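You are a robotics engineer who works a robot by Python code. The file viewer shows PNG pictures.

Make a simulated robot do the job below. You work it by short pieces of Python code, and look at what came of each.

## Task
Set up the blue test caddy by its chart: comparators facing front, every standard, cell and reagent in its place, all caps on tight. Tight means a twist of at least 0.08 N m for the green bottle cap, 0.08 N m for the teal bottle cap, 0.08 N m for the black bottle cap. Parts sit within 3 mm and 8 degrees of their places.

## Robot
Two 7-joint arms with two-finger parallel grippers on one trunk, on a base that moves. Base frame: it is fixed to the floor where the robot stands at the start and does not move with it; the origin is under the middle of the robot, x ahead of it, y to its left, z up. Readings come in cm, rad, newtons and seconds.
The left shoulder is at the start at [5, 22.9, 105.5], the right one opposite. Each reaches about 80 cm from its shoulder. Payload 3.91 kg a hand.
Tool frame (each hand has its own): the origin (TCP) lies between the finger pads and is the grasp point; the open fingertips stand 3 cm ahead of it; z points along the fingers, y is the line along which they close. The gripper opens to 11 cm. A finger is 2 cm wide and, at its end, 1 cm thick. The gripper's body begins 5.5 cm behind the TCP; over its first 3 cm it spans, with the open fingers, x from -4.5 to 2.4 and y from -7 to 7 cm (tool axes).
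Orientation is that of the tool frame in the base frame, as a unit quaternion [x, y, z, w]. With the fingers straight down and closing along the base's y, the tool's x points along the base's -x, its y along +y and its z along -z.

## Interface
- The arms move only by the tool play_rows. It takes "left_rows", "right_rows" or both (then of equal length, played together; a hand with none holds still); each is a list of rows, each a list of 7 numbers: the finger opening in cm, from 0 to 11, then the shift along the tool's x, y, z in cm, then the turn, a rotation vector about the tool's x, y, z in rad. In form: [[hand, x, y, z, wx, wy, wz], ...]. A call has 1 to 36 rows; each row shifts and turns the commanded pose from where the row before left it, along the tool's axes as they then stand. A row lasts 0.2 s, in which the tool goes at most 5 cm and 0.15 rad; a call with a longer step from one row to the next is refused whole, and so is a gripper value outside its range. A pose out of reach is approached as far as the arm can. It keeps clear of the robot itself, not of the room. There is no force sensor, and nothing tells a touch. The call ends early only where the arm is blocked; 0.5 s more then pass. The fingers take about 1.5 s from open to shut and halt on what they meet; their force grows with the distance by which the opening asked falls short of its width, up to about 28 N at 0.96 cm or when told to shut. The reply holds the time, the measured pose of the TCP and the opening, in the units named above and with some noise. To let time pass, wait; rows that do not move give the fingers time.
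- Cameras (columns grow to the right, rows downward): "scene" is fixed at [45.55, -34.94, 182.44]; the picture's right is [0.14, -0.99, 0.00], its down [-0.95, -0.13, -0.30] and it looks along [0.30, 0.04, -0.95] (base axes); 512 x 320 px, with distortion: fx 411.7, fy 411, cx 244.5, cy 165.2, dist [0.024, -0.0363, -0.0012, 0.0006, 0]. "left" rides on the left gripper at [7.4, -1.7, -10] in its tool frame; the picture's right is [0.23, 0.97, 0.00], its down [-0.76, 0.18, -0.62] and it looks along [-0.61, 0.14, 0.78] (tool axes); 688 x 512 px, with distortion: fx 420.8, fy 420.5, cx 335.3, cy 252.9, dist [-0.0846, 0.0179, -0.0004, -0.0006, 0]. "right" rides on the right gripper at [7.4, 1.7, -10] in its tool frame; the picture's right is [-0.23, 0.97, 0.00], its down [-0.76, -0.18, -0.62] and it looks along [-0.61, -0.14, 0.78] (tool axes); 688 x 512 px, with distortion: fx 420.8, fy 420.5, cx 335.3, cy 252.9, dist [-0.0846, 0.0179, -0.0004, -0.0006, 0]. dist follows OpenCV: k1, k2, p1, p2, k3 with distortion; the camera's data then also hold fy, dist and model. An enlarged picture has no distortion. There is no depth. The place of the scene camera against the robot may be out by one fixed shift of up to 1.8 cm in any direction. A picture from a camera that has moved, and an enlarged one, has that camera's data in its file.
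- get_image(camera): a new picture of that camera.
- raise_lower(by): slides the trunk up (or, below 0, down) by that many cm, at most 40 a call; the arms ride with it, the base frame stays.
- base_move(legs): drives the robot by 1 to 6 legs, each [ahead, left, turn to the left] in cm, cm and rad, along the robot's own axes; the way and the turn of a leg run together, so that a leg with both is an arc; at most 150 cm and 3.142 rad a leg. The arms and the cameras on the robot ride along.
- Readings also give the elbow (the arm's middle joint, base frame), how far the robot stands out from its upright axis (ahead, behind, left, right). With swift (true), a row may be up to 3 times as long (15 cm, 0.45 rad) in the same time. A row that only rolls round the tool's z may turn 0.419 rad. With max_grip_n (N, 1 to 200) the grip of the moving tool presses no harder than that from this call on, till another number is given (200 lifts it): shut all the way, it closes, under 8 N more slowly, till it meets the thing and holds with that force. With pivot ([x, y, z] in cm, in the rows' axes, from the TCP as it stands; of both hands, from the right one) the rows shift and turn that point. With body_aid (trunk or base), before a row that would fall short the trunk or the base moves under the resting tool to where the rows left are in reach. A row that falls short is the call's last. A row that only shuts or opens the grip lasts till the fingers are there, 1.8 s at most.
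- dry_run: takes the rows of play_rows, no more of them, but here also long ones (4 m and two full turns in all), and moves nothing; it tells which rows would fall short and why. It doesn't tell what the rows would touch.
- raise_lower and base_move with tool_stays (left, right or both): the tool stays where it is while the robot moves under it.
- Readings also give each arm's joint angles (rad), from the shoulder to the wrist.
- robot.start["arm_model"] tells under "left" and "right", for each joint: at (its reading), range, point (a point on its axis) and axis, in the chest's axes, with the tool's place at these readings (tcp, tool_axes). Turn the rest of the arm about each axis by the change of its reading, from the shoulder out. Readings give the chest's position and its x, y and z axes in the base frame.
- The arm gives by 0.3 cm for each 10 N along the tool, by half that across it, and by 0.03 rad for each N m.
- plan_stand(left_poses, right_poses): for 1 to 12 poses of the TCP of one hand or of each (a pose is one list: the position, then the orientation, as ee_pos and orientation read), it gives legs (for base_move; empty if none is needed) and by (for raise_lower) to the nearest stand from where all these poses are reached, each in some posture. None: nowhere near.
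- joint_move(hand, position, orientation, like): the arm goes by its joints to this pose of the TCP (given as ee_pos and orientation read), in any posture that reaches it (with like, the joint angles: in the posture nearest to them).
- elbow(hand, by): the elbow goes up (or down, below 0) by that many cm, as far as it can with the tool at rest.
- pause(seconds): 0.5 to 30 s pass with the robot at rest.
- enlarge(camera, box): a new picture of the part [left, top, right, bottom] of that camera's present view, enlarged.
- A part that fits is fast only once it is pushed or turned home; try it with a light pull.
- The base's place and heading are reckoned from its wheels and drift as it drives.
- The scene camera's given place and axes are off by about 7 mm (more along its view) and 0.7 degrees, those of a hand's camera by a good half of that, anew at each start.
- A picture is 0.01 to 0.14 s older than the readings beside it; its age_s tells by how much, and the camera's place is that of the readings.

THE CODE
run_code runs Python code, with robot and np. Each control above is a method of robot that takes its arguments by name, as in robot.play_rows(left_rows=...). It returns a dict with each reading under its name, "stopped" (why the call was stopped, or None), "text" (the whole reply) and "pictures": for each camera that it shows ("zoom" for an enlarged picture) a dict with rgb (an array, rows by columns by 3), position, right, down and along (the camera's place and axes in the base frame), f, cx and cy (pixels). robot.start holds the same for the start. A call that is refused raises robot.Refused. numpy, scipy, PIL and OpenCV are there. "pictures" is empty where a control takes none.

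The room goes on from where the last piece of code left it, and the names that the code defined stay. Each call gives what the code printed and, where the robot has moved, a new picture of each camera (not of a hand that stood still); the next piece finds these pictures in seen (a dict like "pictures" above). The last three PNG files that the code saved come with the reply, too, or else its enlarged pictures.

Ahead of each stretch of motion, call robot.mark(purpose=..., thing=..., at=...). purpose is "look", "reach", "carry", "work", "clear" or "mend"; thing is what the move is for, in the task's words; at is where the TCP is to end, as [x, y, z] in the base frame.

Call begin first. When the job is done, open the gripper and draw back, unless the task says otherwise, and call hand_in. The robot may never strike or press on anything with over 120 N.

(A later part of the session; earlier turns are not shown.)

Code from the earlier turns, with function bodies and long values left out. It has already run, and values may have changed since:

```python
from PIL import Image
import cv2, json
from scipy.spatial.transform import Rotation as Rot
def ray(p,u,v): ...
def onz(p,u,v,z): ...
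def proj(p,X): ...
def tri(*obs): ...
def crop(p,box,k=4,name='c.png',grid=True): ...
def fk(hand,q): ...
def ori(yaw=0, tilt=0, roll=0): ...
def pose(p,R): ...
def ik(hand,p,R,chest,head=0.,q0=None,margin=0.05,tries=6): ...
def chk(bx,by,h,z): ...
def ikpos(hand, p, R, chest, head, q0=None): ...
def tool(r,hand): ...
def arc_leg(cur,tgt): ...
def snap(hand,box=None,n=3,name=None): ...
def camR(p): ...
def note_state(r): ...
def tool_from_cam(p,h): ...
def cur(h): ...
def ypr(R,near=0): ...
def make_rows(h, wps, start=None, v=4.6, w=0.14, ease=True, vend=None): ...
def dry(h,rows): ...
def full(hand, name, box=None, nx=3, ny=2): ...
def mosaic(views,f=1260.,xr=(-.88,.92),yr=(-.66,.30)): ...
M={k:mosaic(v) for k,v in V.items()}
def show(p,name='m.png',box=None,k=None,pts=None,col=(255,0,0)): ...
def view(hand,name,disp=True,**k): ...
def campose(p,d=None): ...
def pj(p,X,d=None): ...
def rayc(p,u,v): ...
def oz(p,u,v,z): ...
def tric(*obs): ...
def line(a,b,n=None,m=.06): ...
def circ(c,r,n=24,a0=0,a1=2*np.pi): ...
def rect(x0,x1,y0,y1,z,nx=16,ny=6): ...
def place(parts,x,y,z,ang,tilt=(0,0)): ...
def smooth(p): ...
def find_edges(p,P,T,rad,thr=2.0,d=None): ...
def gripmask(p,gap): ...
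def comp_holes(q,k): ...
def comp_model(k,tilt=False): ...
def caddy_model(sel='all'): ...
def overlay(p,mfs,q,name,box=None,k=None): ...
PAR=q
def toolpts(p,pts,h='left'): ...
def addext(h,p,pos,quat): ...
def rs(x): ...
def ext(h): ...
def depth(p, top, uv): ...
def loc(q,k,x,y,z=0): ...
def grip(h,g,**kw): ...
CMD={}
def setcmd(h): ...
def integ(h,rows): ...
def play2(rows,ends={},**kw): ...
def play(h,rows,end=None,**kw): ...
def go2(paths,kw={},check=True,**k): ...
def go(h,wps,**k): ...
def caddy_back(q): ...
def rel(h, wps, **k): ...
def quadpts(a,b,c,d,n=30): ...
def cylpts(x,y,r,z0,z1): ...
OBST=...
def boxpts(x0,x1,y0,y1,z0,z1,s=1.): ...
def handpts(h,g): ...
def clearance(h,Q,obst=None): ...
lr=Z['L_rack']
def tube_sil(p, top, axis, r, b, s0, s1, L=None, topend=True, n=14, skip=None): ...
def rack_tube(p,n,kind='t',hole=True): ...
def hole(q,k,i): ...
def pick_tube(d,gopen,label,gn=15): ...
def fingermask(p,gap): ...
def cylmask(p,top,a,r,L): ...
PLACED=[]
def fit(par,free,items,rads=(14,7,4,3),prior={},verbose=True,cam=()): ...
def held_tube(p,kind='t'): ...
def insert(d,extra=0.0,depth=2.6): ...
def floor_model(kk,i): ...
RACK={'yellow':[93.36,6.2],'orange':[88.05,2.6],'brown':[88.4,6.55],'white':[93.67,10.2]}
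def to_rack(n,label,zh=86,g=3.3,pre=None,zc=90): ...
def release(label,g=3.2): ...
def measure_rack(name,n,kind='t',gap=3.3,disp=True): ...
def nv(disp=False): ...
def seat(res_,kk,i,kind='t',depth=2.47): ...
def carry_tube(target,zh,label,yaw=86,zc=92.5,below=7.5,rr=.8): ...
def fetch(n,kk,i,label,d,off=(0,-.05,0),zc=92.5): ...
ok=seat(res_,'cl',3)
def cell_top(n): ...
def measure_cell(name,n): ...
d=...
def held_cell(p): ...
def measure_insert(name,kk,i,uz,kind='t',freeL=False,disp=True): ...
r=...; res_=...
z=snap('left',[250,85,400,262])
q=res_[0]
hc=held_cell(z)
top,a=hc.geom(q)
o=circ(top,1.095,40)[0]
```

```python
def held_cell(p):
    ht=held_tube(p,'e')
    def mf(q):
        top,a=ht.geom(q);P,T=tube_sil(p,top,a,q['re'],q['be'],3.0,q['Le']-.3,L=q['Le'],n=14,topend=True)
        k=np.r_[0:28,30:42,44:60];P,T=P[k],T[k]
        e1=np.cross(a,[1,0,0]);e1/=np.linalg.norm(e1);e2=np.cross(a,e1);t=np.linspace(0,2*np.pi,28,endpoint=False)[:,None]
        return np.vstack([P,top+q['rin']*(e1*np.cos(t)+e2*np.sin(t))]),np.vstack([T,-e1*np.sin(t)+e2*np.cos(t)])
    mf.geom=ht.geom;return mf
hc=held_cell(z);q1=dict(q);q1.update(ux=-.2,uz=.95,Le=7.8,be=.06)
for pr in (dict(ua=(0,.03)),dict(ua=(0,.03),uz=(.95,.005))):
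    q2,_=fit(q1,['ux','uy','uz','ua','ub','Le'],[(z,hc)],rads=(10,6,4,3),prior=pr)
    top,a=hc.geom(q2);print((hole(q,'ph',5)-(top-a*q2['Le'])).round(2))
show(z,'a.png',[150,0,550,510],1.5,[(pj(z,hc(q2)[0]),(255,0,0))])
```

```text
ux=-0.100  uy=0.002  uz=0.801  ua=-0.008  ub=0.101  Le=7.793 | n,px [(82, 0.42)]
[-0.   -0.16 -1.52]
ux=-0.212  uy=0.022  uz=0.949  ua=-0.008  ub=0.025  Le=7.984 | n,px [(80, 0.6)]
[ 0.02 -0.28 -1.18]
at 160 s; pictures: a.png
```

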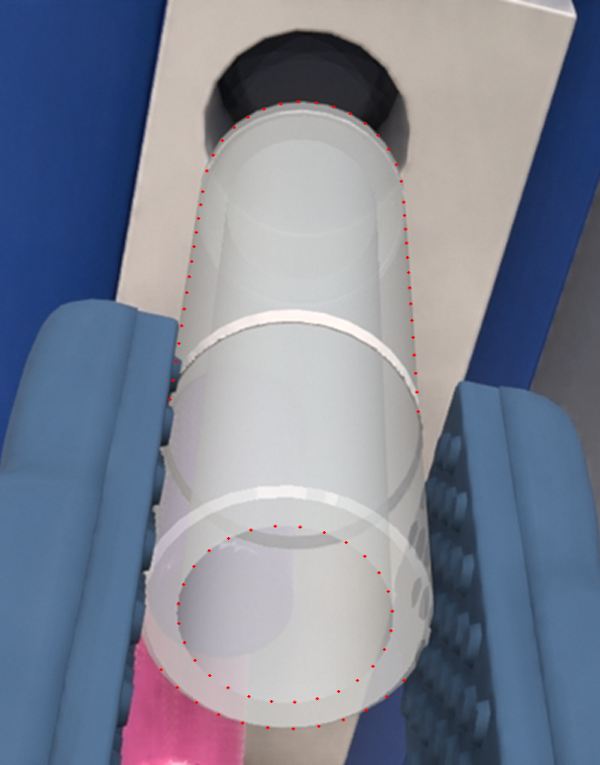

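```python
PAR.update(Le=7.87,be=.06,re=1.09)
def measure_cellins(name,kk,i,init=None):
    p=M[name];p.pop('mask',None);z=snap('left',[250,85,400,262]);ht=held_cell(z)
    q=dict(PAR);q.update(ux=-.14,uy=0,uz=.86,ua=0,ub=0)
    if init: q.update({k:init[k] for k in('ux','uy','uz','ua','ub')})
    q,_=fit(q,['ux','uy','uz','ua','ub'],[(z,ht)],rads=(12,6,4,3),prior=dict(ua=(0,.2),ub=(0,.5),uy=(0,.1)))
    top,a=ht.geom(q);m=fingermask(p,2.1)|cylmask(p,top,a,q['re'],q['Le'])
    for c,kd_ in PLACED: m|=cylmask(p,c+[0,0,q['L'+kd_]-2.45],[0,0,1.],q['r'+kd_]+.15,q['L'+kd_]-2.45)
    p['mask']=m;cm=comp_model(kk)
    q,_=fit(q,[kk+c for c in 'xyza'],[(p,cm)],rads=(16,8,4,3),prior={kk+'a':(PAR[kk+'a'],.3),kk+'z':(PAR[kk+'z'],.1)})
    bot=top-a*q['Le'];h=hole(q,kk,i);print('bottom',bot.round(2),'hole',h.round(2),'d',(h-bot).round(2),'lean',np.degrees(a[:2]).round(2))
    show(p,'a.png',[850,50,1450,900],.9,[(pj(p,ht(q)[0]),(255,0,0)),(pj(p,cm(q)[0]),(0,255,0))])
    return q,h-bot,a
r=rel('left',[([0,-.2,-1.05],0,0,.6)])
res_=measure_cellins(nv(),'ph',5)
```

```text
left t 160.5 cmd [ 67.1  -42.72  88.55] [86. -0.  0.] | cam-cmd [-0.16  0.21  0.23] ee-cmd [-0.15  0.11  0.21] dang [-0.15  0.03  0.12] gap 2.14 q [1.96, 0.34, -1.9, 1.93, -1.28, 1.27, 0.1] trunk 105.46
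ux=-0.164  uy=0.013  uz=0.874  ua=-0.182  ub=0.148 | n,px [(81, 0.47)]
phx=67.184  phy=-34.447  phz=79.700  pha=-94.605 | n,px [(29, 0.18)]
bottom [ 66.94 -42.37  80.03] hole [ 66.95 -42.37  79.7 ] d [ 0.    0.   -0.33] lean [-0.02  0.15]
at 161 s; pictures: scene, left, a.png
```

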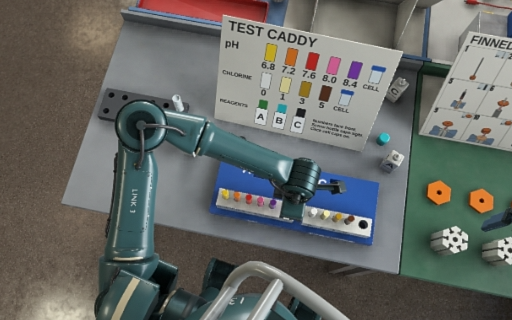

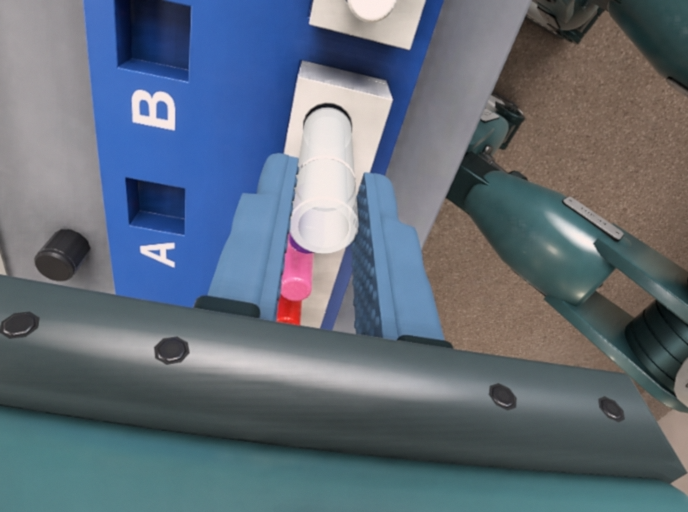

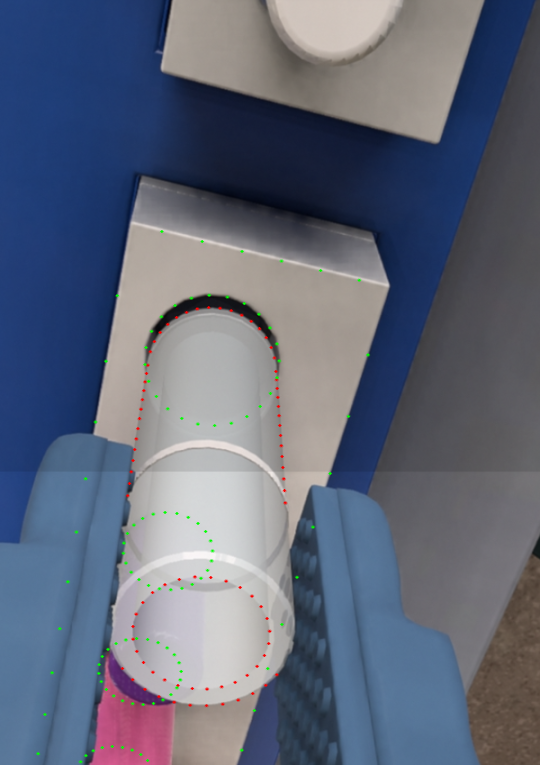

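```python
r=rel('left',[([0,0,-.7],0,0,.6),([0,0,-2.83],0,0,1.0)])
res2=measure_cellins(nv(),'ph',5,init=res_[0])
```

```text
left t 162.0 cmd [ 67.1  -42.72  85.72] [86. -0.  0.] | cam-cmd [-0.21  0.09  0.37] ee-cmd [-0.19  0.19  0.23] dang [-0.17 -0.23  0.22] gap 2.14 q [1.93, 0.32, -1.96, 1.93, -1.33, 1.21, 0.12] trunk 105.47
ux=-0.177  uy=0.014  uz=0.892  ua=-0.172  ub=0.049 | n,px [(61, 0.43)]
phx=67.069  phy=-34.676  phz=79.782  pha=-94.557 | n,px [(14, 0.1)]
bottom [ 66.86 -42.51  77.32] hole [ 66.84 -42.59  79.78] d [-0.03 -0.09  2.46] lean [0.2  0.39]
at 162 s; pictures: scene, left, a.png
```

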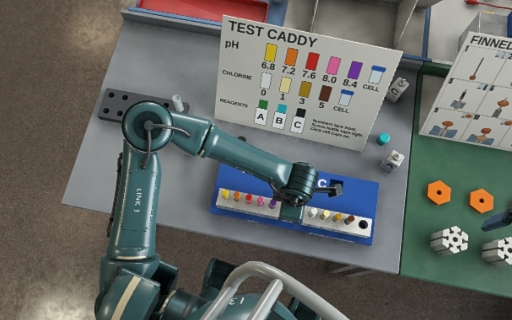

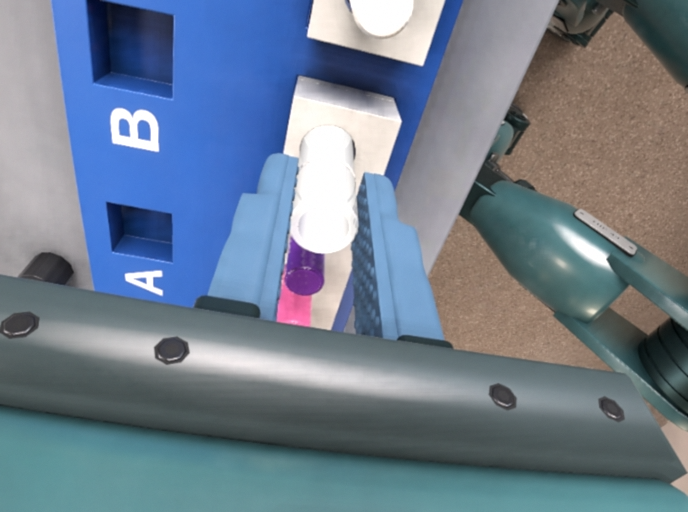

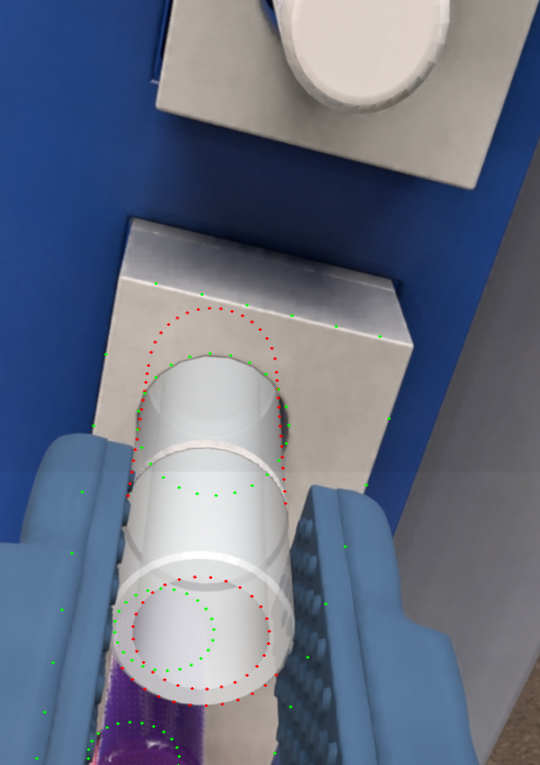

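```python
PLACED.append((hole(res2[0],'ph',5),'e'))
RACK['cell2']=[92.25,-9.95]
print(clearance('left',np.array([[92.3,-10,83,87,0,0,3.3],[92.3,-10,93,87,0,0,3.3],[89,-16,96,87,0,0,3.3],[80,-37,96,87,0,0,3.3]]),{'chart':OBST['chart']}))
release('pH cell',3.5);r=to_rack('cell2','chlorine cell',zh=87.4,zc=92);d=measure_cell(nv(),'cell2')
```

```text
{'chart': (4.9, 'cam', 0)}
left t 162.5 cmd [ 67.1  -42.72  85.72] [86. -0.  0.] | cam-cmd [-0.19  0.2   0.28] ee-cmd [-0.16  0.25  0.22] dang [-0.23 -0.07  0.16] gap 3.54 q [1.93, 0.32, -1.96, 1.94, -1.33, 1.21, 0.12] trunk 105.46
left t 165.8 cmd [ 92.3  -10.05  87.4 ] [87. -0.  0.] | cam-cmd [-0.16  0.08  0.07] ee-cmd [-0.12  0.15 -0.02] dang [-0.29 -0.23 -0.07] gap 3.36 q [1.86, 0.95, -2.01, 1.28, -1.35, 1.43, -1.09] trunk 105.47
cell2x=92.300  cell2y=-9.780 | n,px [(56, 0.39)]
cell2x=92.301  cell2y=-9.795  zc=82.150 | n,px [(56, 0.4)]
pick offset [ 0.16  0.19 -4.4 ]
at 166 s; pictures: scene, left, b.png
```

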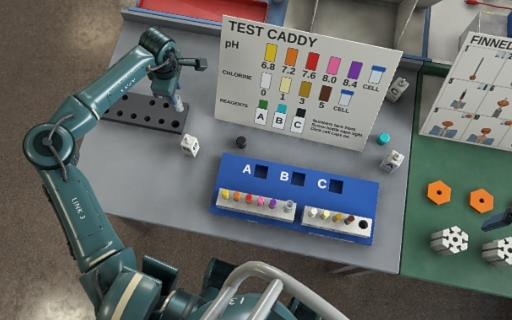

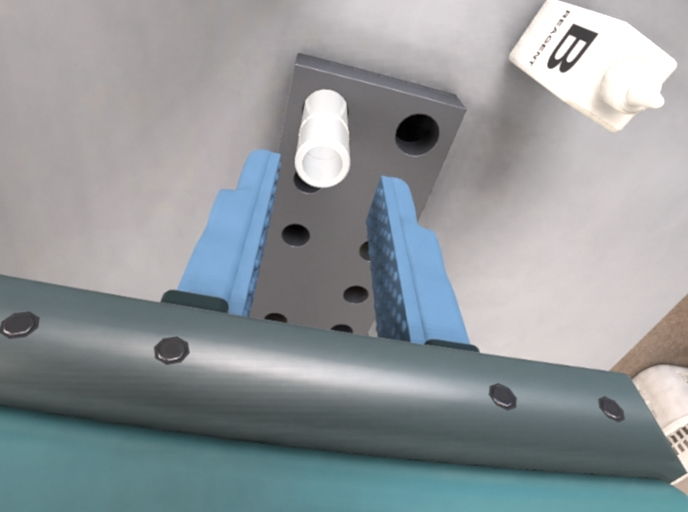

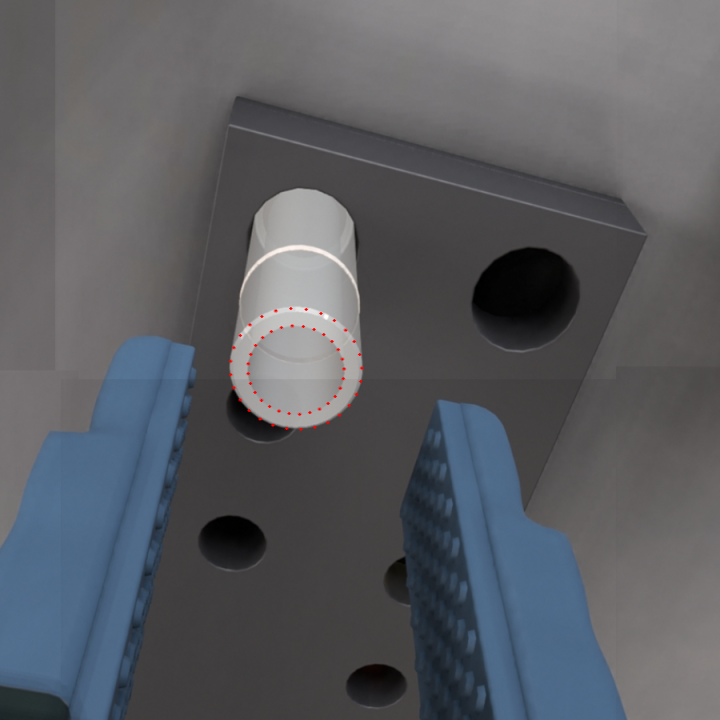

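```python
r=pick_tube(d,3.3,'chlorine cell',gn=12)
if r and 1.9<r['left_finger_gap']<2.3:
    r=carry_tube(hole(PAR,'cl',4)+[.33,-.25,0],89.1,'chlorine cell',zc=95.3,below=8.8,rr=1.1)
    if r: res_=measure_cellins(nv(),'cl',4)
```

```text
left t 167.0 cmd [92.46 -9.86 83.  ] [87. -0.  0.] | cam-cmd [-0.17 -0.06  0.07] ee-cmd [-0.13 -0.11  0.09] dang [-0.27 -0.07 -0.08] gap 3.36 q [1.8, 0.93, -2.06, 1.26, -1.34, 1.32, -1.1] trunk 105.36
left t 168.2 cmd [92.46 -9.86 83.  ] [87. -0.  0.] | cam-cmd [-0.11 -0.06  0.03] ee-cmd [-0.12 -0.09  0.07] dang [-0.3  -0.19  0.2 ] gap 2.14 q [1.8, 0.93, -2.06, 1.25, -1.34, 1.33, -1.11] trunk 105.36
carry clearance 1.77
left t 172.7 cmd [ 65.7  -61.55  89.1 ] [86. -0.  0.] | cam-cmd [-0.34  0.22  0.18] ee-cmd [-0.35  0.22  0.28] dang [-0.13 -0.21 -0.21] gap 2.13 q [1.9, -0.27, -1.87, 1.21, -1.13, 1.34, -0.01] trunk 105.35
ux=-0.052  uy=0.011  uz=0.870  ua=0.363  ub=-0.080 | n,px [(81, 0.4)]
clx=65.539  cly=-54.957  clz=79.688  cla=-94.382 | n,px [(32, 0.14)]
bottom [ 65.37 -61.27  80.54] hole [ 65.45 -61.38  79.69] d [ 0.07 -0.11 -0.85] lean [-0.15 -0.15]
at 173 s; pictures: scene, left, a.png
```

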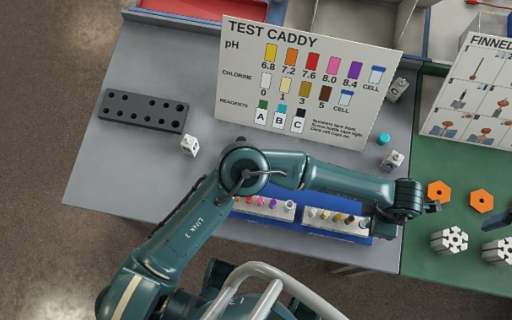

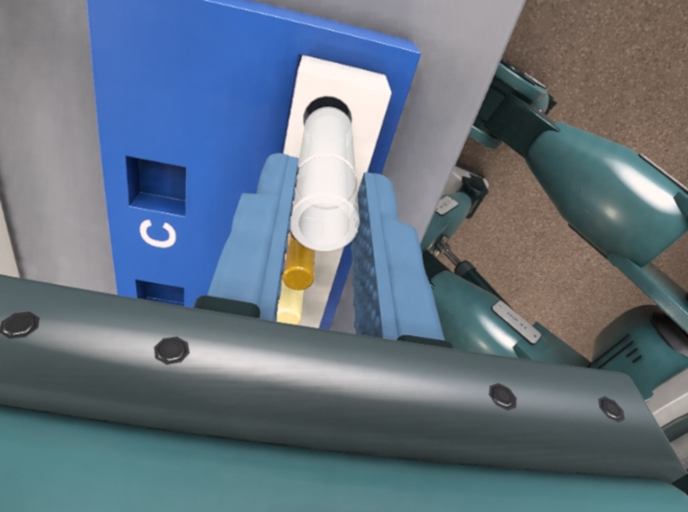

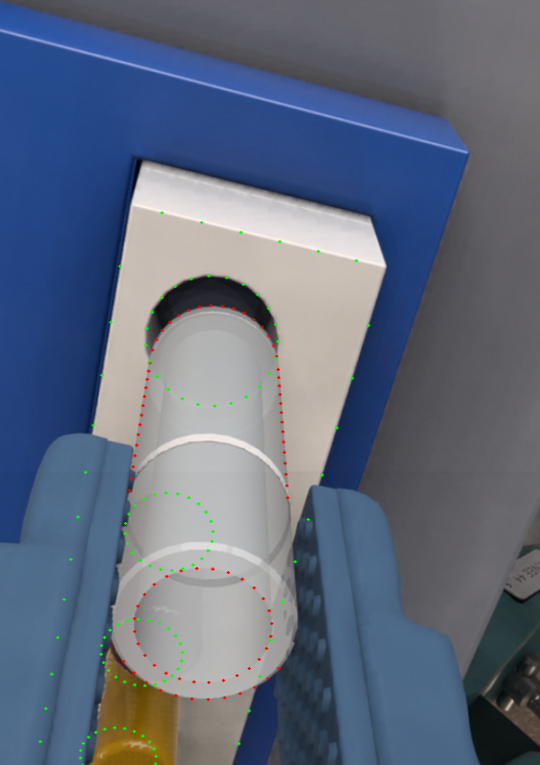

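```python
r=rel('left',[([.07,-.11,-.5],0,0,.5),([.07,-.11,-1.2],0,0,.6),([.07,-.11,-3.32],0,0,1.0)])
res2=measure_cellins(nv(),'cl',4,init=res_[0])
near=lambda x,y,tol=.8:[k for k in M if k.startswith('L') and np.hypot(*(tool_from_cam(M[k],'left')[0][:2]-[x,y]))<tol]
print(near(92.3,-10),near(87.3,-9.6))
show(M[near(92.3,-10)[0]],'b.png',[1580,0,2268,500]);show(M['L16'],'c.png',[150,600,650,1000],1.5)
```

```text
left t 174.4 cmd [ 65.77 -61.66  85.78] [86. -0.  0.] | cam-cmd [-0.27  0.06  0.22] ee-cmd [-0.25  0.22  0.21] dang [-0.2  -0.21 -0.03] gap 2.13 q [1.84, -0.28, -1.91, 1.2, -1.16, 1.29, -0.0] trunk 105.36
ux=-0.008  uy=0.004  uz=0.808  ua=-0.134  ub=0.157 | n,px [(62, 0.41)]
clx=65.575  cly=-55.113  clz=79.683  cla=-94.453 | n,px [(14, 0.09)]
bottom [ 65.53 -61.65  77.33] hole [ 65.47 -61.54  79.68] d [-0.05  0.11  2.36] lean [-0.17  0.35]
['L46'] ['L42']
at 174 s; pictures: scene, left, a.png, b.png, c.png
```

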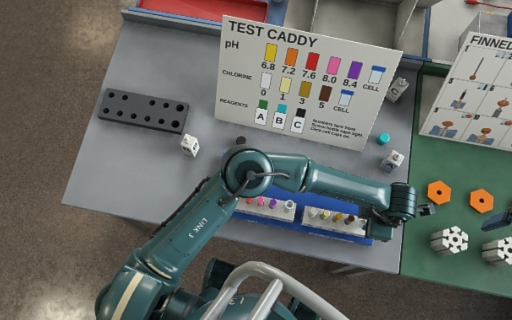

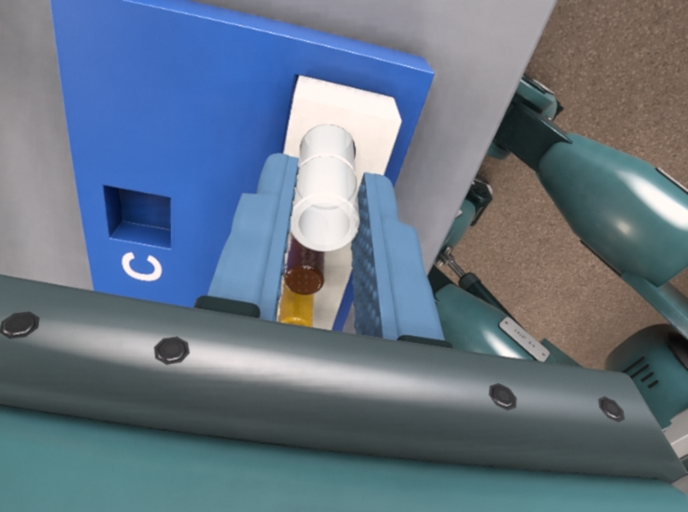

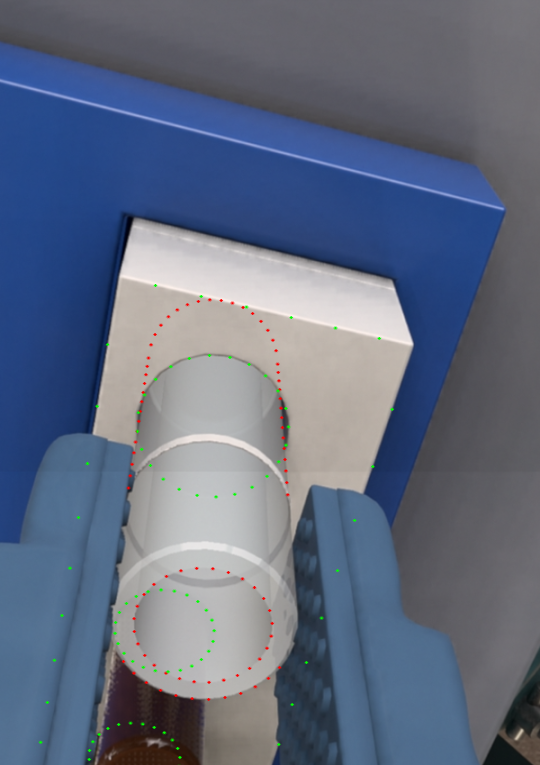

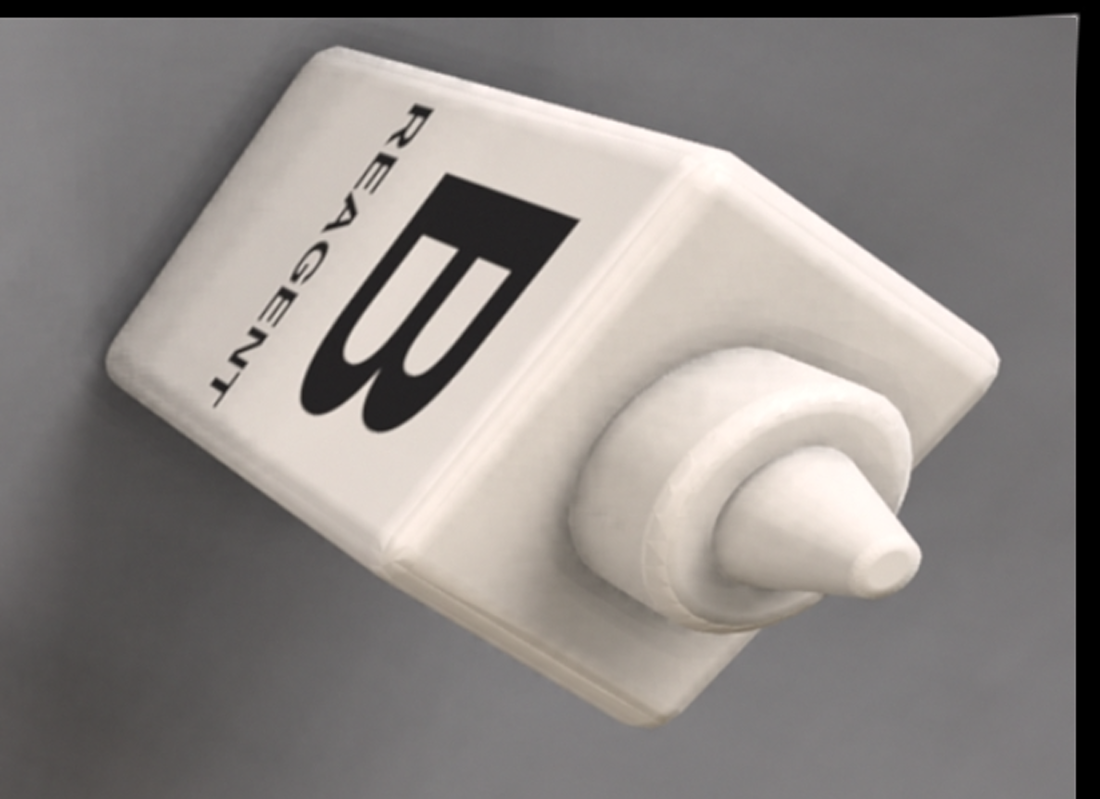

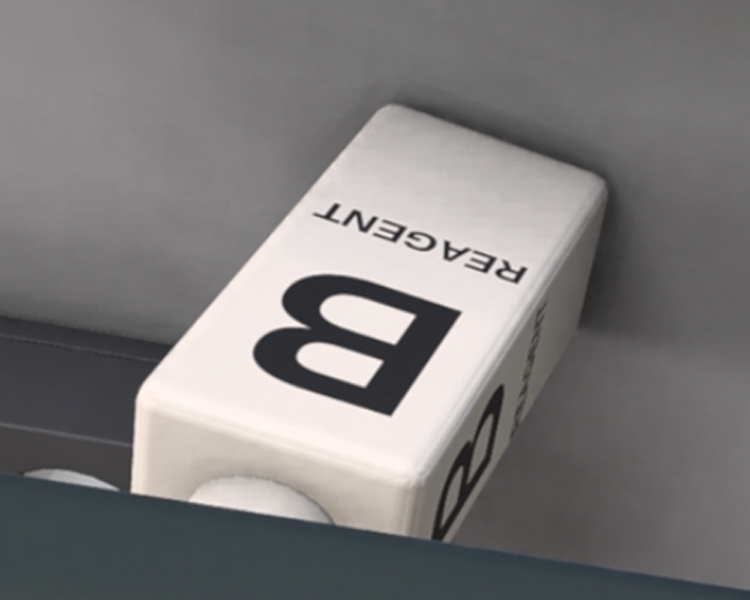

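```python
PLACED.append((hole(res2[0],'cl',4),'e'))
def box_sil(p,c,R,W,H,rho,n=10,which='all'):
    # c: centre of the top face; R: axes; outline of a rounded box
    o=campose(p)[0];hw=np.array([W/2-rho,W/2-rho,H/2-rho]);cc=np.array(c)-R[:,2]*H/2;ol=R.T@(o-cc);P=[];T=[]
    for ax in range(3):
        i,j=[k for k in range(3) if k!=ax]
        for si in(-1,1):
            for sj in(-1,1):
                fi=si*ol[i]>hw[i]+rho;fj=sj*ol[j]>hw[j]+rho
                e=np.zeros(3);e[i]=si*hw[i];e[j]=sj*hw[j];t=np.zeros(3);t[ax]=1
                v=e-ol;nn=np.cross(t,v);nn/=np.linalg.norm(nn)
                if nn[i]*si+nn[j]*sj<0: nn=-nn
                for s in np.linspace(-.85,.85,n if ax<2 else 14):
                    P.append(e+t*s*hw[ax]+rho*nn if fi!=fj else ol+[0,0,-1e3]*np.ones(3)+[1e5,0,0]);T.append(t)
    return np.array(P)@R.T+cc,np.array(T)@R.T
def bottle_model(p,n,neck=True):
    def mf(q):
        R=Rot.from_euler('z',q[n+'a'],degrees=True).as_matrix();z0=q.get(n+'z',q['z0']);c=np.array([q[n+'x'],q[n+'y'],z0+q['Hb']])
        P,T=box_sil(p,c,R,q['Wb'],q['Hb'],q['rho'])
        if neck:
            P2,T2=tube_sil(p,c+[0,0,q['Hn']],[0,0,1],q['rn'],.12,.2,q['Hn']-.1,n=5)
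            P3,T3=tube_sil(p,c+[0,0,q['Ht']],[0,0,1],q['rtip'],.08,.1,.12,n=1)
            P=np.vstack([P,P2,P3[2:]]);T=np.vstack([T,T2,T3[2:]])
        return P,T
    return mf
q=dict(PAR);q.update(z0=73.85,Wb=3.4,Hb=6.6,rho=.22,Hn=1.2,rn=.9,Ht=2.7,rtip=.22,Bx=81.35,By=-14.9,Ba=-17)
p=M['L46'];kk=1100/688
print(oz(p,1580+105/kk,365/kk,73.9).round(2),oz(p,1580+327/kk,45/kk,73.9).round(2))
print(tric((p,1580+888/kk,567/kk),(lr,577,167)))
ims=[]
for k_,b in(('L46',[1580,0,2268,500]),('L16',[100,600,788,1100]),('L42',[1350,0,2038,500]),('L1',[1750,0,2268,376])):
    overlay(M[k_],[bottle_model(M[k_],'B')],q,'t.png',b,550/(b[2]-b[0]));ims.append(np.array(Image.open('t.png'))[:398,:549])
Image.fromarray(np.vstack([np.hstack(ims[:2]),np.hstack(ims[2:])])).save('t.png')
```

```text
[ 83.04 -13.69  73.9 ] [ 82.12 -16.82  73.9 ]
(array([ 81.111, -14.848,  83.229]), [0.042, 0.042])
at 174 s; pictures: t.png
```

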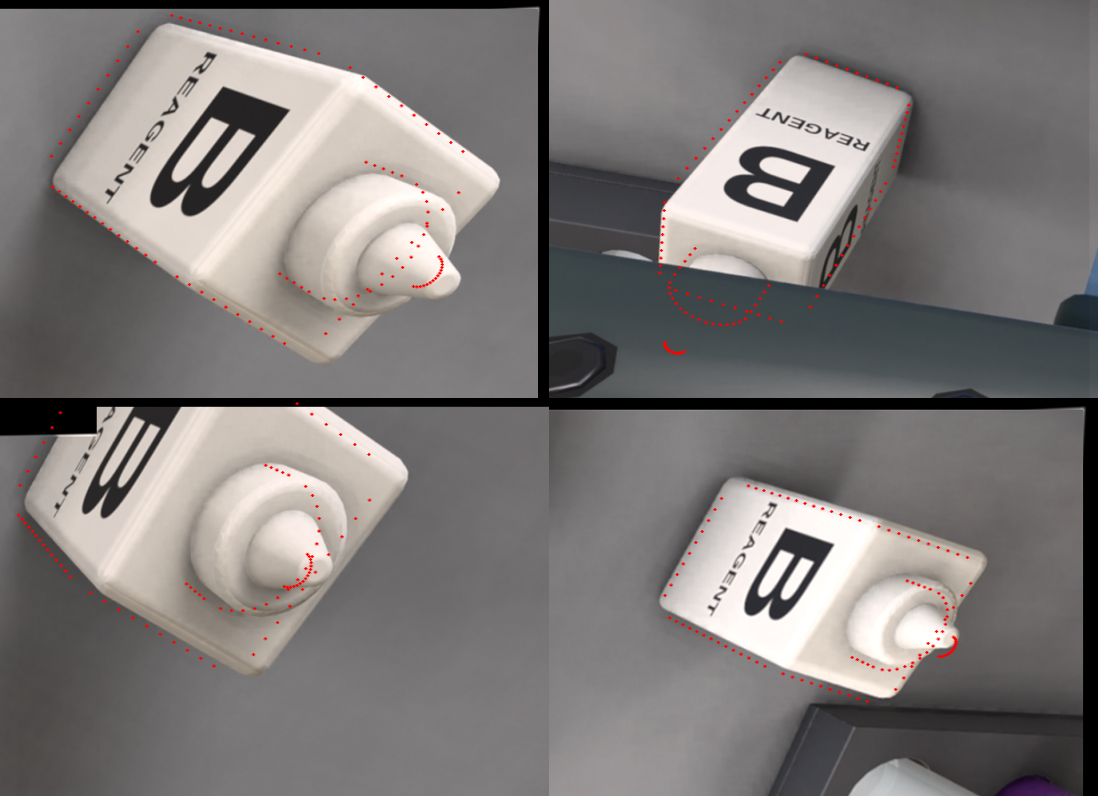

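```python
def withoff(mf,k):
    def g(q):
        P,T=mf(q);return P+[q[k+'ox'],q[k+'oy'],q[k+'oz']],T
    return g
def multifit(q,free,views,rads=(20,12,7,4,3),prior={},sig=.08):
    q=dict(q);pr=dict(prior);fr=list(free);its=[]
    for k_,mf in views:
        for c in('ox','oy','oz'):
            if k_+c not in pr: q[k_+c]=0.;pr[k_+c]=(0,sig/2);fr.append(k_+c)
        its.append((M[k_],withoff(mf,k_)))
    q,_=fit(q,fr,its,rads=rads,prior=pr);return q,its
q.update(Bx=81.1,By=-14.85,Hb=6.9,Hn=1.1,Ht=2.5)
vs=['L46','L16','L42','L1','L2']
for k_ in vs:
    M[k_]['mask']=fingermask(M[k_],dict(L46=3.3,L16=1.5,L42=3.2,L1=11,L2=9.5)[k_])
q,its=multifit(q,['Bx','By','Ba','Wb','Hb','Hn','rn','Ht','z0'],[(k_,bottle_model(M[k_],'B')) for k_ in vs],prior=dict(z0=(73.85,.05)))
ims=[]
for (p_,mf),b in zip(its,([1580,0,2268,500],[100,600,788,1100],[1350,0,2038,500],[1750,0,2268,376])):
    overlay(p_,[mf],q,'t.png',b,550/(b[2]-b[0]));ims.append(np.array(Image.open('t.png'))[:398,:549])
Image.fromarray(np.vstack([np.hstack(ims[:2]),np.hstack(ims[2:])])).save('t.png')
```

```text
Bx=81.169  By=-14.919  Ba=-16.312  Wb=3.379  Hb=6.934  Hn=1.240  rn=0.896  Ht=2.463  z0=73.908  L46ox=-0.031  L46oy=0.108  L46oz=0.022  L16ox=0.028  L16oy=0.051  L16oz=0.054  L42ox=-0.020  L42oy=-0.043  L42oz=-0.017  L1ox=-0.024  L1oy=-0.089  L1oz=-0.033  L2ox=0.048  L2oy=-0.021  L2oz=0.011 | n,px [(101, 0.38), (46, 0.09), (82, 0.31), (105, 0.27), (78, 0.22)]
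at 174 s; pictures: t.png
```

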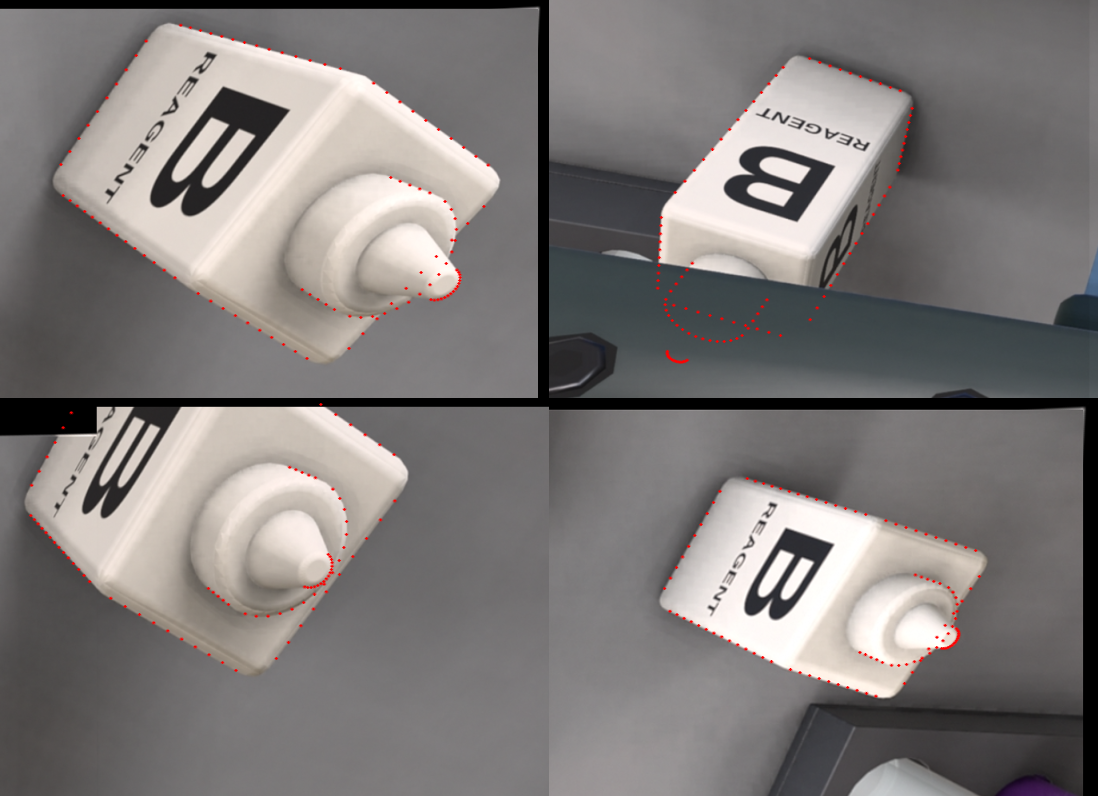

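```python
PAR.update({k:q[k] for k in('z0','Wb','Hb','Hn','rn','Ht','rho','rtip','Bx','By','Ba')})
release('chlorine cell',3.6)
p0=CMD['left'][0];gp=np.array([PAR['Bx'],PAR['By']-.05,80.7])
robot.mark(purpose='reach',thing='reagent bottle B',at=gp.round(1).tolist())
r=go('left',[(p0+[0,0,3.8],86,None,2.5),(p0+[4,4,6.5],85,4),(gp+[-1.5,-5,10.5],76,5.2),(gp+[0,0,6.8],73.7,5.4,2.5)])
def measure_bottle(name,n,q0,gap,free='xya',box=[700,50,1600,950],rads=(20,12,7,4,3)):
    p=M[name];p['mask']=fingermask(p,gap);mf=bottle_model(p,n)
    q,_=fit(q0,[n+c for c in free],[(p,mf)],rads=rads);show(p,'b.png',box,.7,pj(p,mf(q)[0]));return q
if r:
    n_=nv();q=measure_bottle(n_,'B',PAR,5.4);tp,tR=tool_from_cam(M[n_],'left');d=np.array([q['Bx'],q['By'],80.7])-tp;dy=q['Ba']+90-ypr(tR,74)[0];print(d,dy)
```

```text
left t 174.9 cmd [ 65.77 -61.66  85.78] [86. -0.  0.] | cam-cmd [-0.25  0.04  0.21] ee-cmd [-0.24  0.21  0.2 ] dang [-0.19 -0.24 -0.02] gap 3.64 q [1.84, -0.28, -1.91, 1.2, -1.16, 1.29, -0.0] trunk 105.36
left t 178.9 cmd [ 81.17 -14.97  87.5 ] [73.7 -0.   0. ] | cam-cmd [-0.3   0.27  0.11] ee-cmd [-0.19  0.31  0.17] dang [-0.15 -0.01 -0.4 ] gap 5.36 q [2.0, 1.13, -2.07, 1.85, -1.43, 1.41, -0.93] trunk 105.41
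Bx=80.979  By=-14.958  Ba=-16.453 | n,px [(104, 0.4)]
[ 0.11125518 -0.25794418 -6.90779771] -0.0024244293262967176
at 179 s; pictures: scene, left, b.png
```

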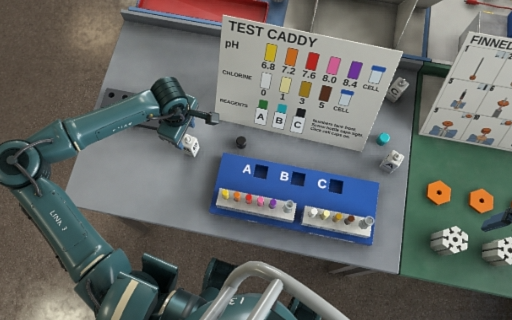

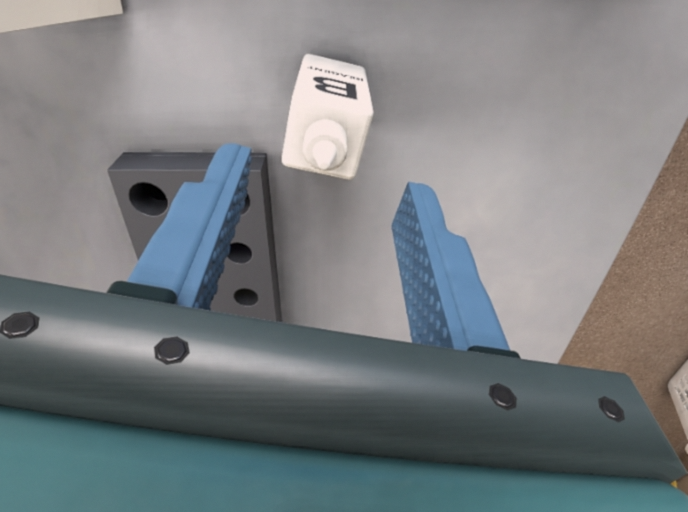

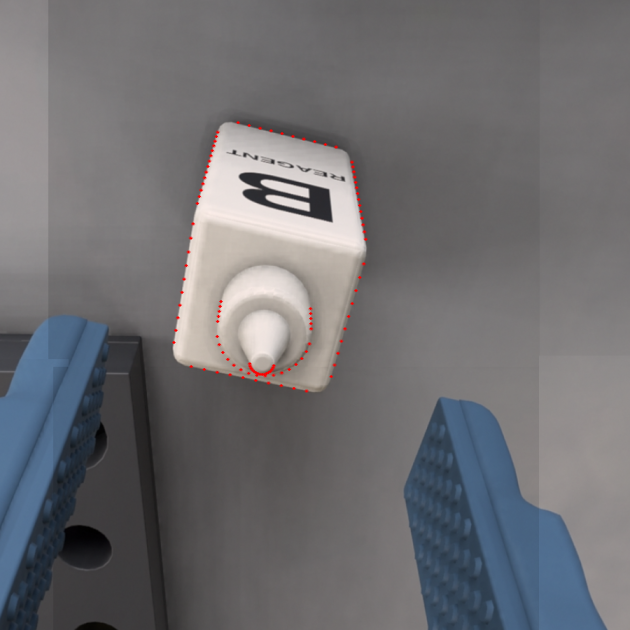

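```python
def held_bottle(p):
    tp,tR=tool_from_cam(p,p['hand'])
    def geom(q):
        # v*: shoulder centre in tool axes; va,vb,vc: small turns of the bottle against its nominal pose in the hand
        R=tR@q.get('vR0',np.diag([-1,1,-1.]))@Rot.from_rotvec(np.radians([q['va'],q['vb'],q['vc']])).as_matrix();return tp+tR@np.array([q['vx'],q['vy'],q['vz']]),R
    def mf(q):
        c,R=geom(q);P,T=box_sil(p,c,R,q['Wb'],q['Hb'],q['rho'],n=16)
        P2,T2=tube_sil(p,c+R[:,2]*q['Hn'],R[:,2],q['rn'],.12,.2,q['Hn']-.1,n=5)
        P3,T3=tube_sil(p,c+R[:,2]*q['Ht'],R[:,2],q['rtip'],.08,.1,.12,n=1)
        return np.vstack([P,P2,P3[2:]]),np.vstack([T,T2,T3[2:]])
    mf.geom=geom;return mf
r=rel('left',[(d*[1,1,.3],0,5.4,1.8),(d,0,5.4,1.8)])
r=play('left',[[0,0,0,0,0,0,0]],max_grip_n=15)
n_=nv();p=M[n_];p['mask']=fingermask(p,3.3);hb=held_bottle(p)
q=dict(PAR);q.update(vx=0,vy=0,vz=-.15,va=0,vb=0,vc=0)
qB,_=fit(q,['vx','vy','vz','va','vb','vc'],[(p,hb)],rads=(16,10,6,4,3),prior=dict(va=(0,.5),vb=(0,.5),vc=(0,.5)))
show(p,'b.png',[700,200,1600,1100],.7,pj(p,hb(qB)[0]))
c,R=hb.geom(qB);print(c-R[:,2]*PAR['Hb'])
pk=loc(PAR,'k',0,PAR['py']);print(pk)
if 3.1<r['left_finger_gap']<3.5:
    p0=CMD['left'][0];tg=np.array([pk[0]+.27,pk[1]-.17,84.5])
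    robot.mark(purpose='carry',thing='reagent bottle B',at=[round(tg[0],1),round(tg[1],1),81.9])
    r=go('left',[(p0+[0,0,3],74,0,2),(p0+[-1.5,-5,7],77,0,3.5),(tg+[.7,4,3],85,0,4),(tg,85.7,0,1.5)])
    nB=nv(True)
```

```text
left t 180.3 cmd [ 81.28 -15.23  80.59] [73.7 -0.  -0. ] | cam-cmd [-0.24  0.22  0.12] ee-cmd [-0.21  0.19  0.1 ] dang [-0.05  0.02 -0.1 ] gap 5.36 q [1.87, 1.09, -2.14, 1.83, -1.51, 1.24, -0.91] trunk 105.61
left t 181.7 cmd [ 81.28 -15.23  80.59] [73.7 -0.  -0. ] | cam-cmd [-0.24  0.21  0.13] ee-cmd [-0.21  0.18  0.11] dang [-0.06  0.01 -0.11] gap 3.37 q [1.87, 1.09, -2.14, 1.83, -1.51, 1.24, -0.91] trunk 105.61
vx=-0.147  vy=0.006  vz=-0.179  va=-0.092  vb=-0.288  vc=-0.145 | n,px [(80, 0.31)]
[ 81.1072939  -14.85082837  73.96328084]
[ 75.76650025 -44.69828579  76.94635027]
left t 184.9 cmd [ 76.04 -44.87  84.5 ] [85.7 -0.   0. ] | cam-cmd [-0.3   0.25  0.22] ee-cmd [-0.14  0.2   0.11] dang [-0.06 -0.19  0.12] gap 3.36 q [1.83, 0.27, -1.96, 1.57, -1.31, 1.25, -0.17] trunk 105.56
at 185 s; pictures: scene, left, b.png, L51.png
```

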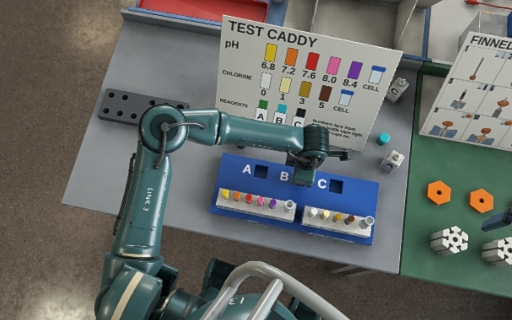

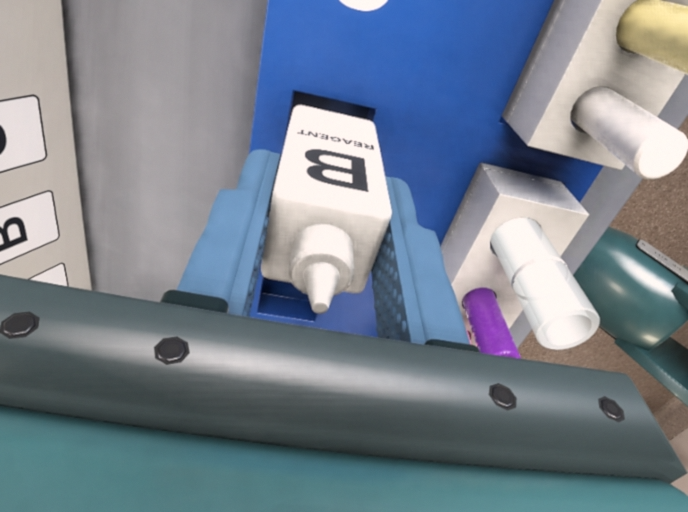

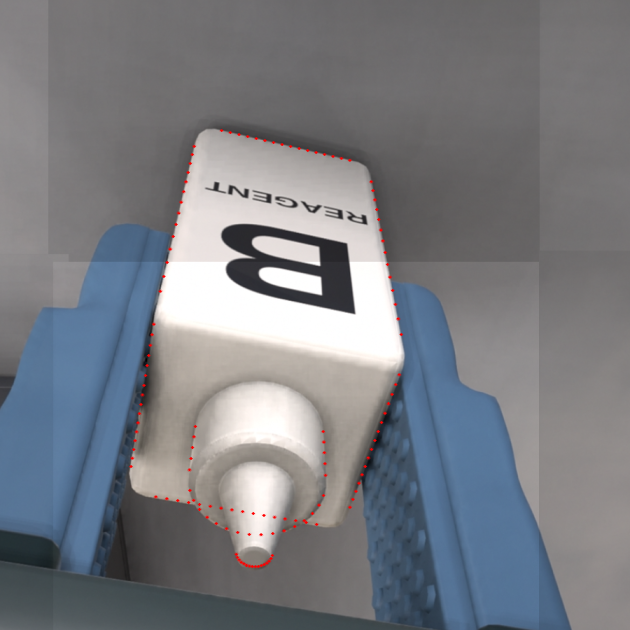

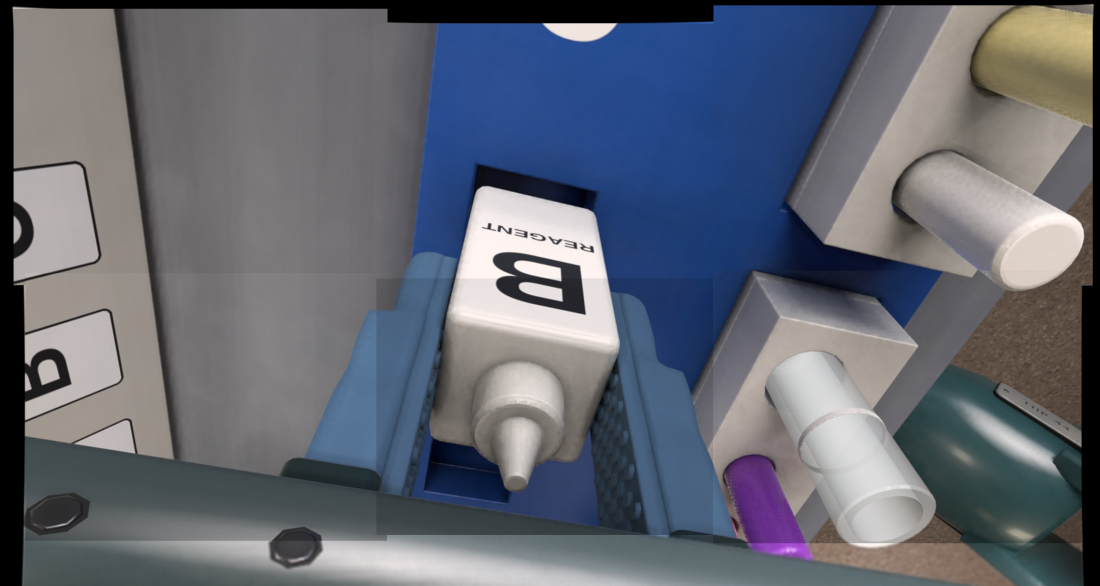

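```python
def boxmask(p,c,R,W,H,up=0):
    pts=[c+R@[sx*W/2,sy*W/2,z] for sx in(-1,1) for sy in(-1,1) for z in(0,-H)]
    m=np.zeros(p['rgb'].shape[:2],'u1');cv2.fillConvexPoly(m,cv2.convexHull(pj(p,pts).astype('f4')).astype(int),1)
    if up: m|=cylmask(p,c+R[:,2]*up,R[:,2],.9,up)
    return cv2.dilate(m,np.ones((5,5),'u1'))
def caddy_pk(q):
    parts=[line([-q['Lk']/2,q['Wk']/2,0],[q['Lk']/2,q['Wk']/2,0],60)]
    for i in(-1,0,1):
        c=q['px']+i*q['pp'];h=q['Wp']/2
        for a,b in(([c-h,q['py']-h,0],[c+h,q['py']-h,0]),([c-h,q['py']+h,0],[c+h,q['py']+h,0]),([c-h,q['py']-h,0],[c-h,q['py']+h,0]),([c+h,q['py']-h,0],[c+h,q['py']+h,0])): parts.append(line(a,b,30,.025))
    return place(parts,q['kx'],q['ky'],q['kz'],q['ka'])
def measure_pocket(name,i,q0,extra=[],rads=(14,8,4,3)):
    p=M[name];p['mask']=fingermask(p,3.3);hb=held_bottle(p)
    q,_=fit(q0,['vx','vy','vz','va','vb','vc'],[(p,hb)],rads=(8,5,3),prior={k:(q0[k],s) for k,s in dict(va=.3,vb=.3,vc=.3,vz=.03).items()})
    c,R=hb.geom(q);p['mask']=p['mask']|boxmask(p,c,R,3.4,q['Hb'],2.5)
    for e in extra: p['mask']|=e(p)
    q,_=fit(q,['kx','ky','kz','ka'],[(p,caddy_pk)],rads=rads,prior=dict(kz=(PAR['kz'],.1),ka=(PAR['ka'],.3)))
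    bot=c-R[:,2]*q['Hb'];pk=loc(q,'k',i*q['pp'],q['py']);ang=np.degrees(np.arctan2(R[1,0],R[0,0]));dy=(q['ka']-ang+45)%90-45
    print('bottom',bot.round(2),'pocket',pk.round(2),'d',(pk-bot).round(2),'dyaw',round(dy,2),'lean',np.degrees(R[:2,2]).round(2))
    show(p,'a.png',[650,0,1650,1100],.7,[(pj(p,hb(q)[0]),(255,0,0)),(pj(p,caddy_pk(q)[0]),(0,255,0))])
    return q,pk-bot,dy
q,d,dy=measure_pocket(nB,0,qB)
```

```text
vx=-0.171  vy=0.010  vz=-0.197  va=-0.121  vb=0.044  vc=-0.155 | n,px [(82, 0.15)]
kx=70.843  ky=-44.163  kz=77.025  ka=-94.224 | n,px [(73, 0.36)]
bottom [ 75.74 -44.47  77.98] pocket [ 75.78 -44.53  77.03] d [ 0.04 -0.05 -0.96] dyaw 0.29 lean [0.02 0.23]
at 185 s; pictures: a.png
```

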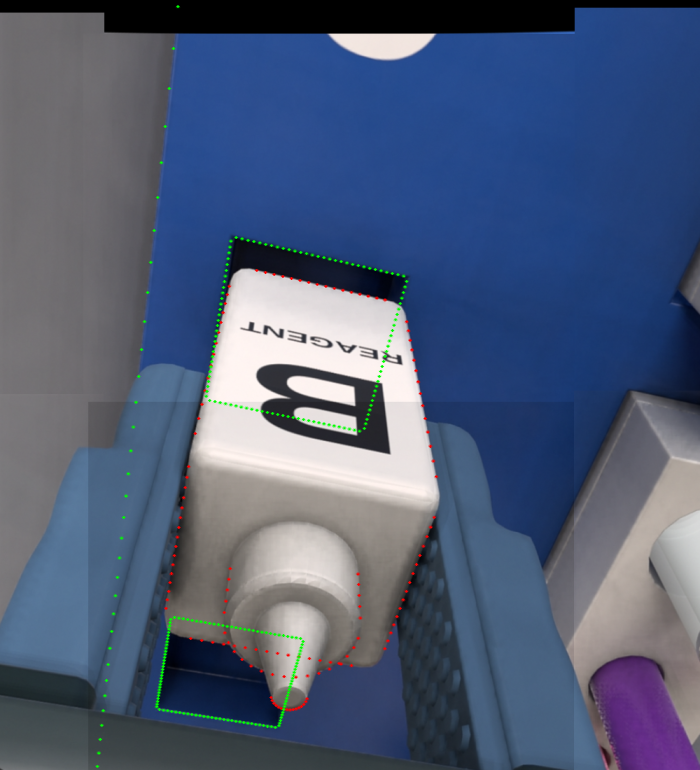

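```python
r=rel('left',[([d[0],d[1],-.6],dy,0,.7),([d[0],d[1],d[2]-1.83],dy,0,.9)])
q2,d2,dy2=measure_pocket(nv(),0,q)
```

```text
left t 186.3 cmd [ 76.07 -44.92  81.71] [85.99 -0.    0.  ] | cam-cmd [-0.3   0.09  0.2 ] ee-cmd [-0.28  0.17  0.19] dang [-0.15  0.03 -0.12] gap 3.36 q [1.78, 0.25, -1.99, 1.57, -1.35, 1.21, -0.15] trunk 105.56
vx=-0.168  vy=0.009  vz=-0.198  va=-0.150  vb=0.060  vc=-0.131 | n,px [(65, 0.34)]
kx=70.909  ky=-44.284  kz=76.951  ka=-94.387 | n,px [(37, 0.14)]
bottom [ 75.8  -44.67  75.17] pocket [ 75.84 -44.66  76.95] d [0.04 0.01 1.78] dyaw -0.1 lean [-0.27  0.05]
at 186 s; pictures: scene, left, a.png
```

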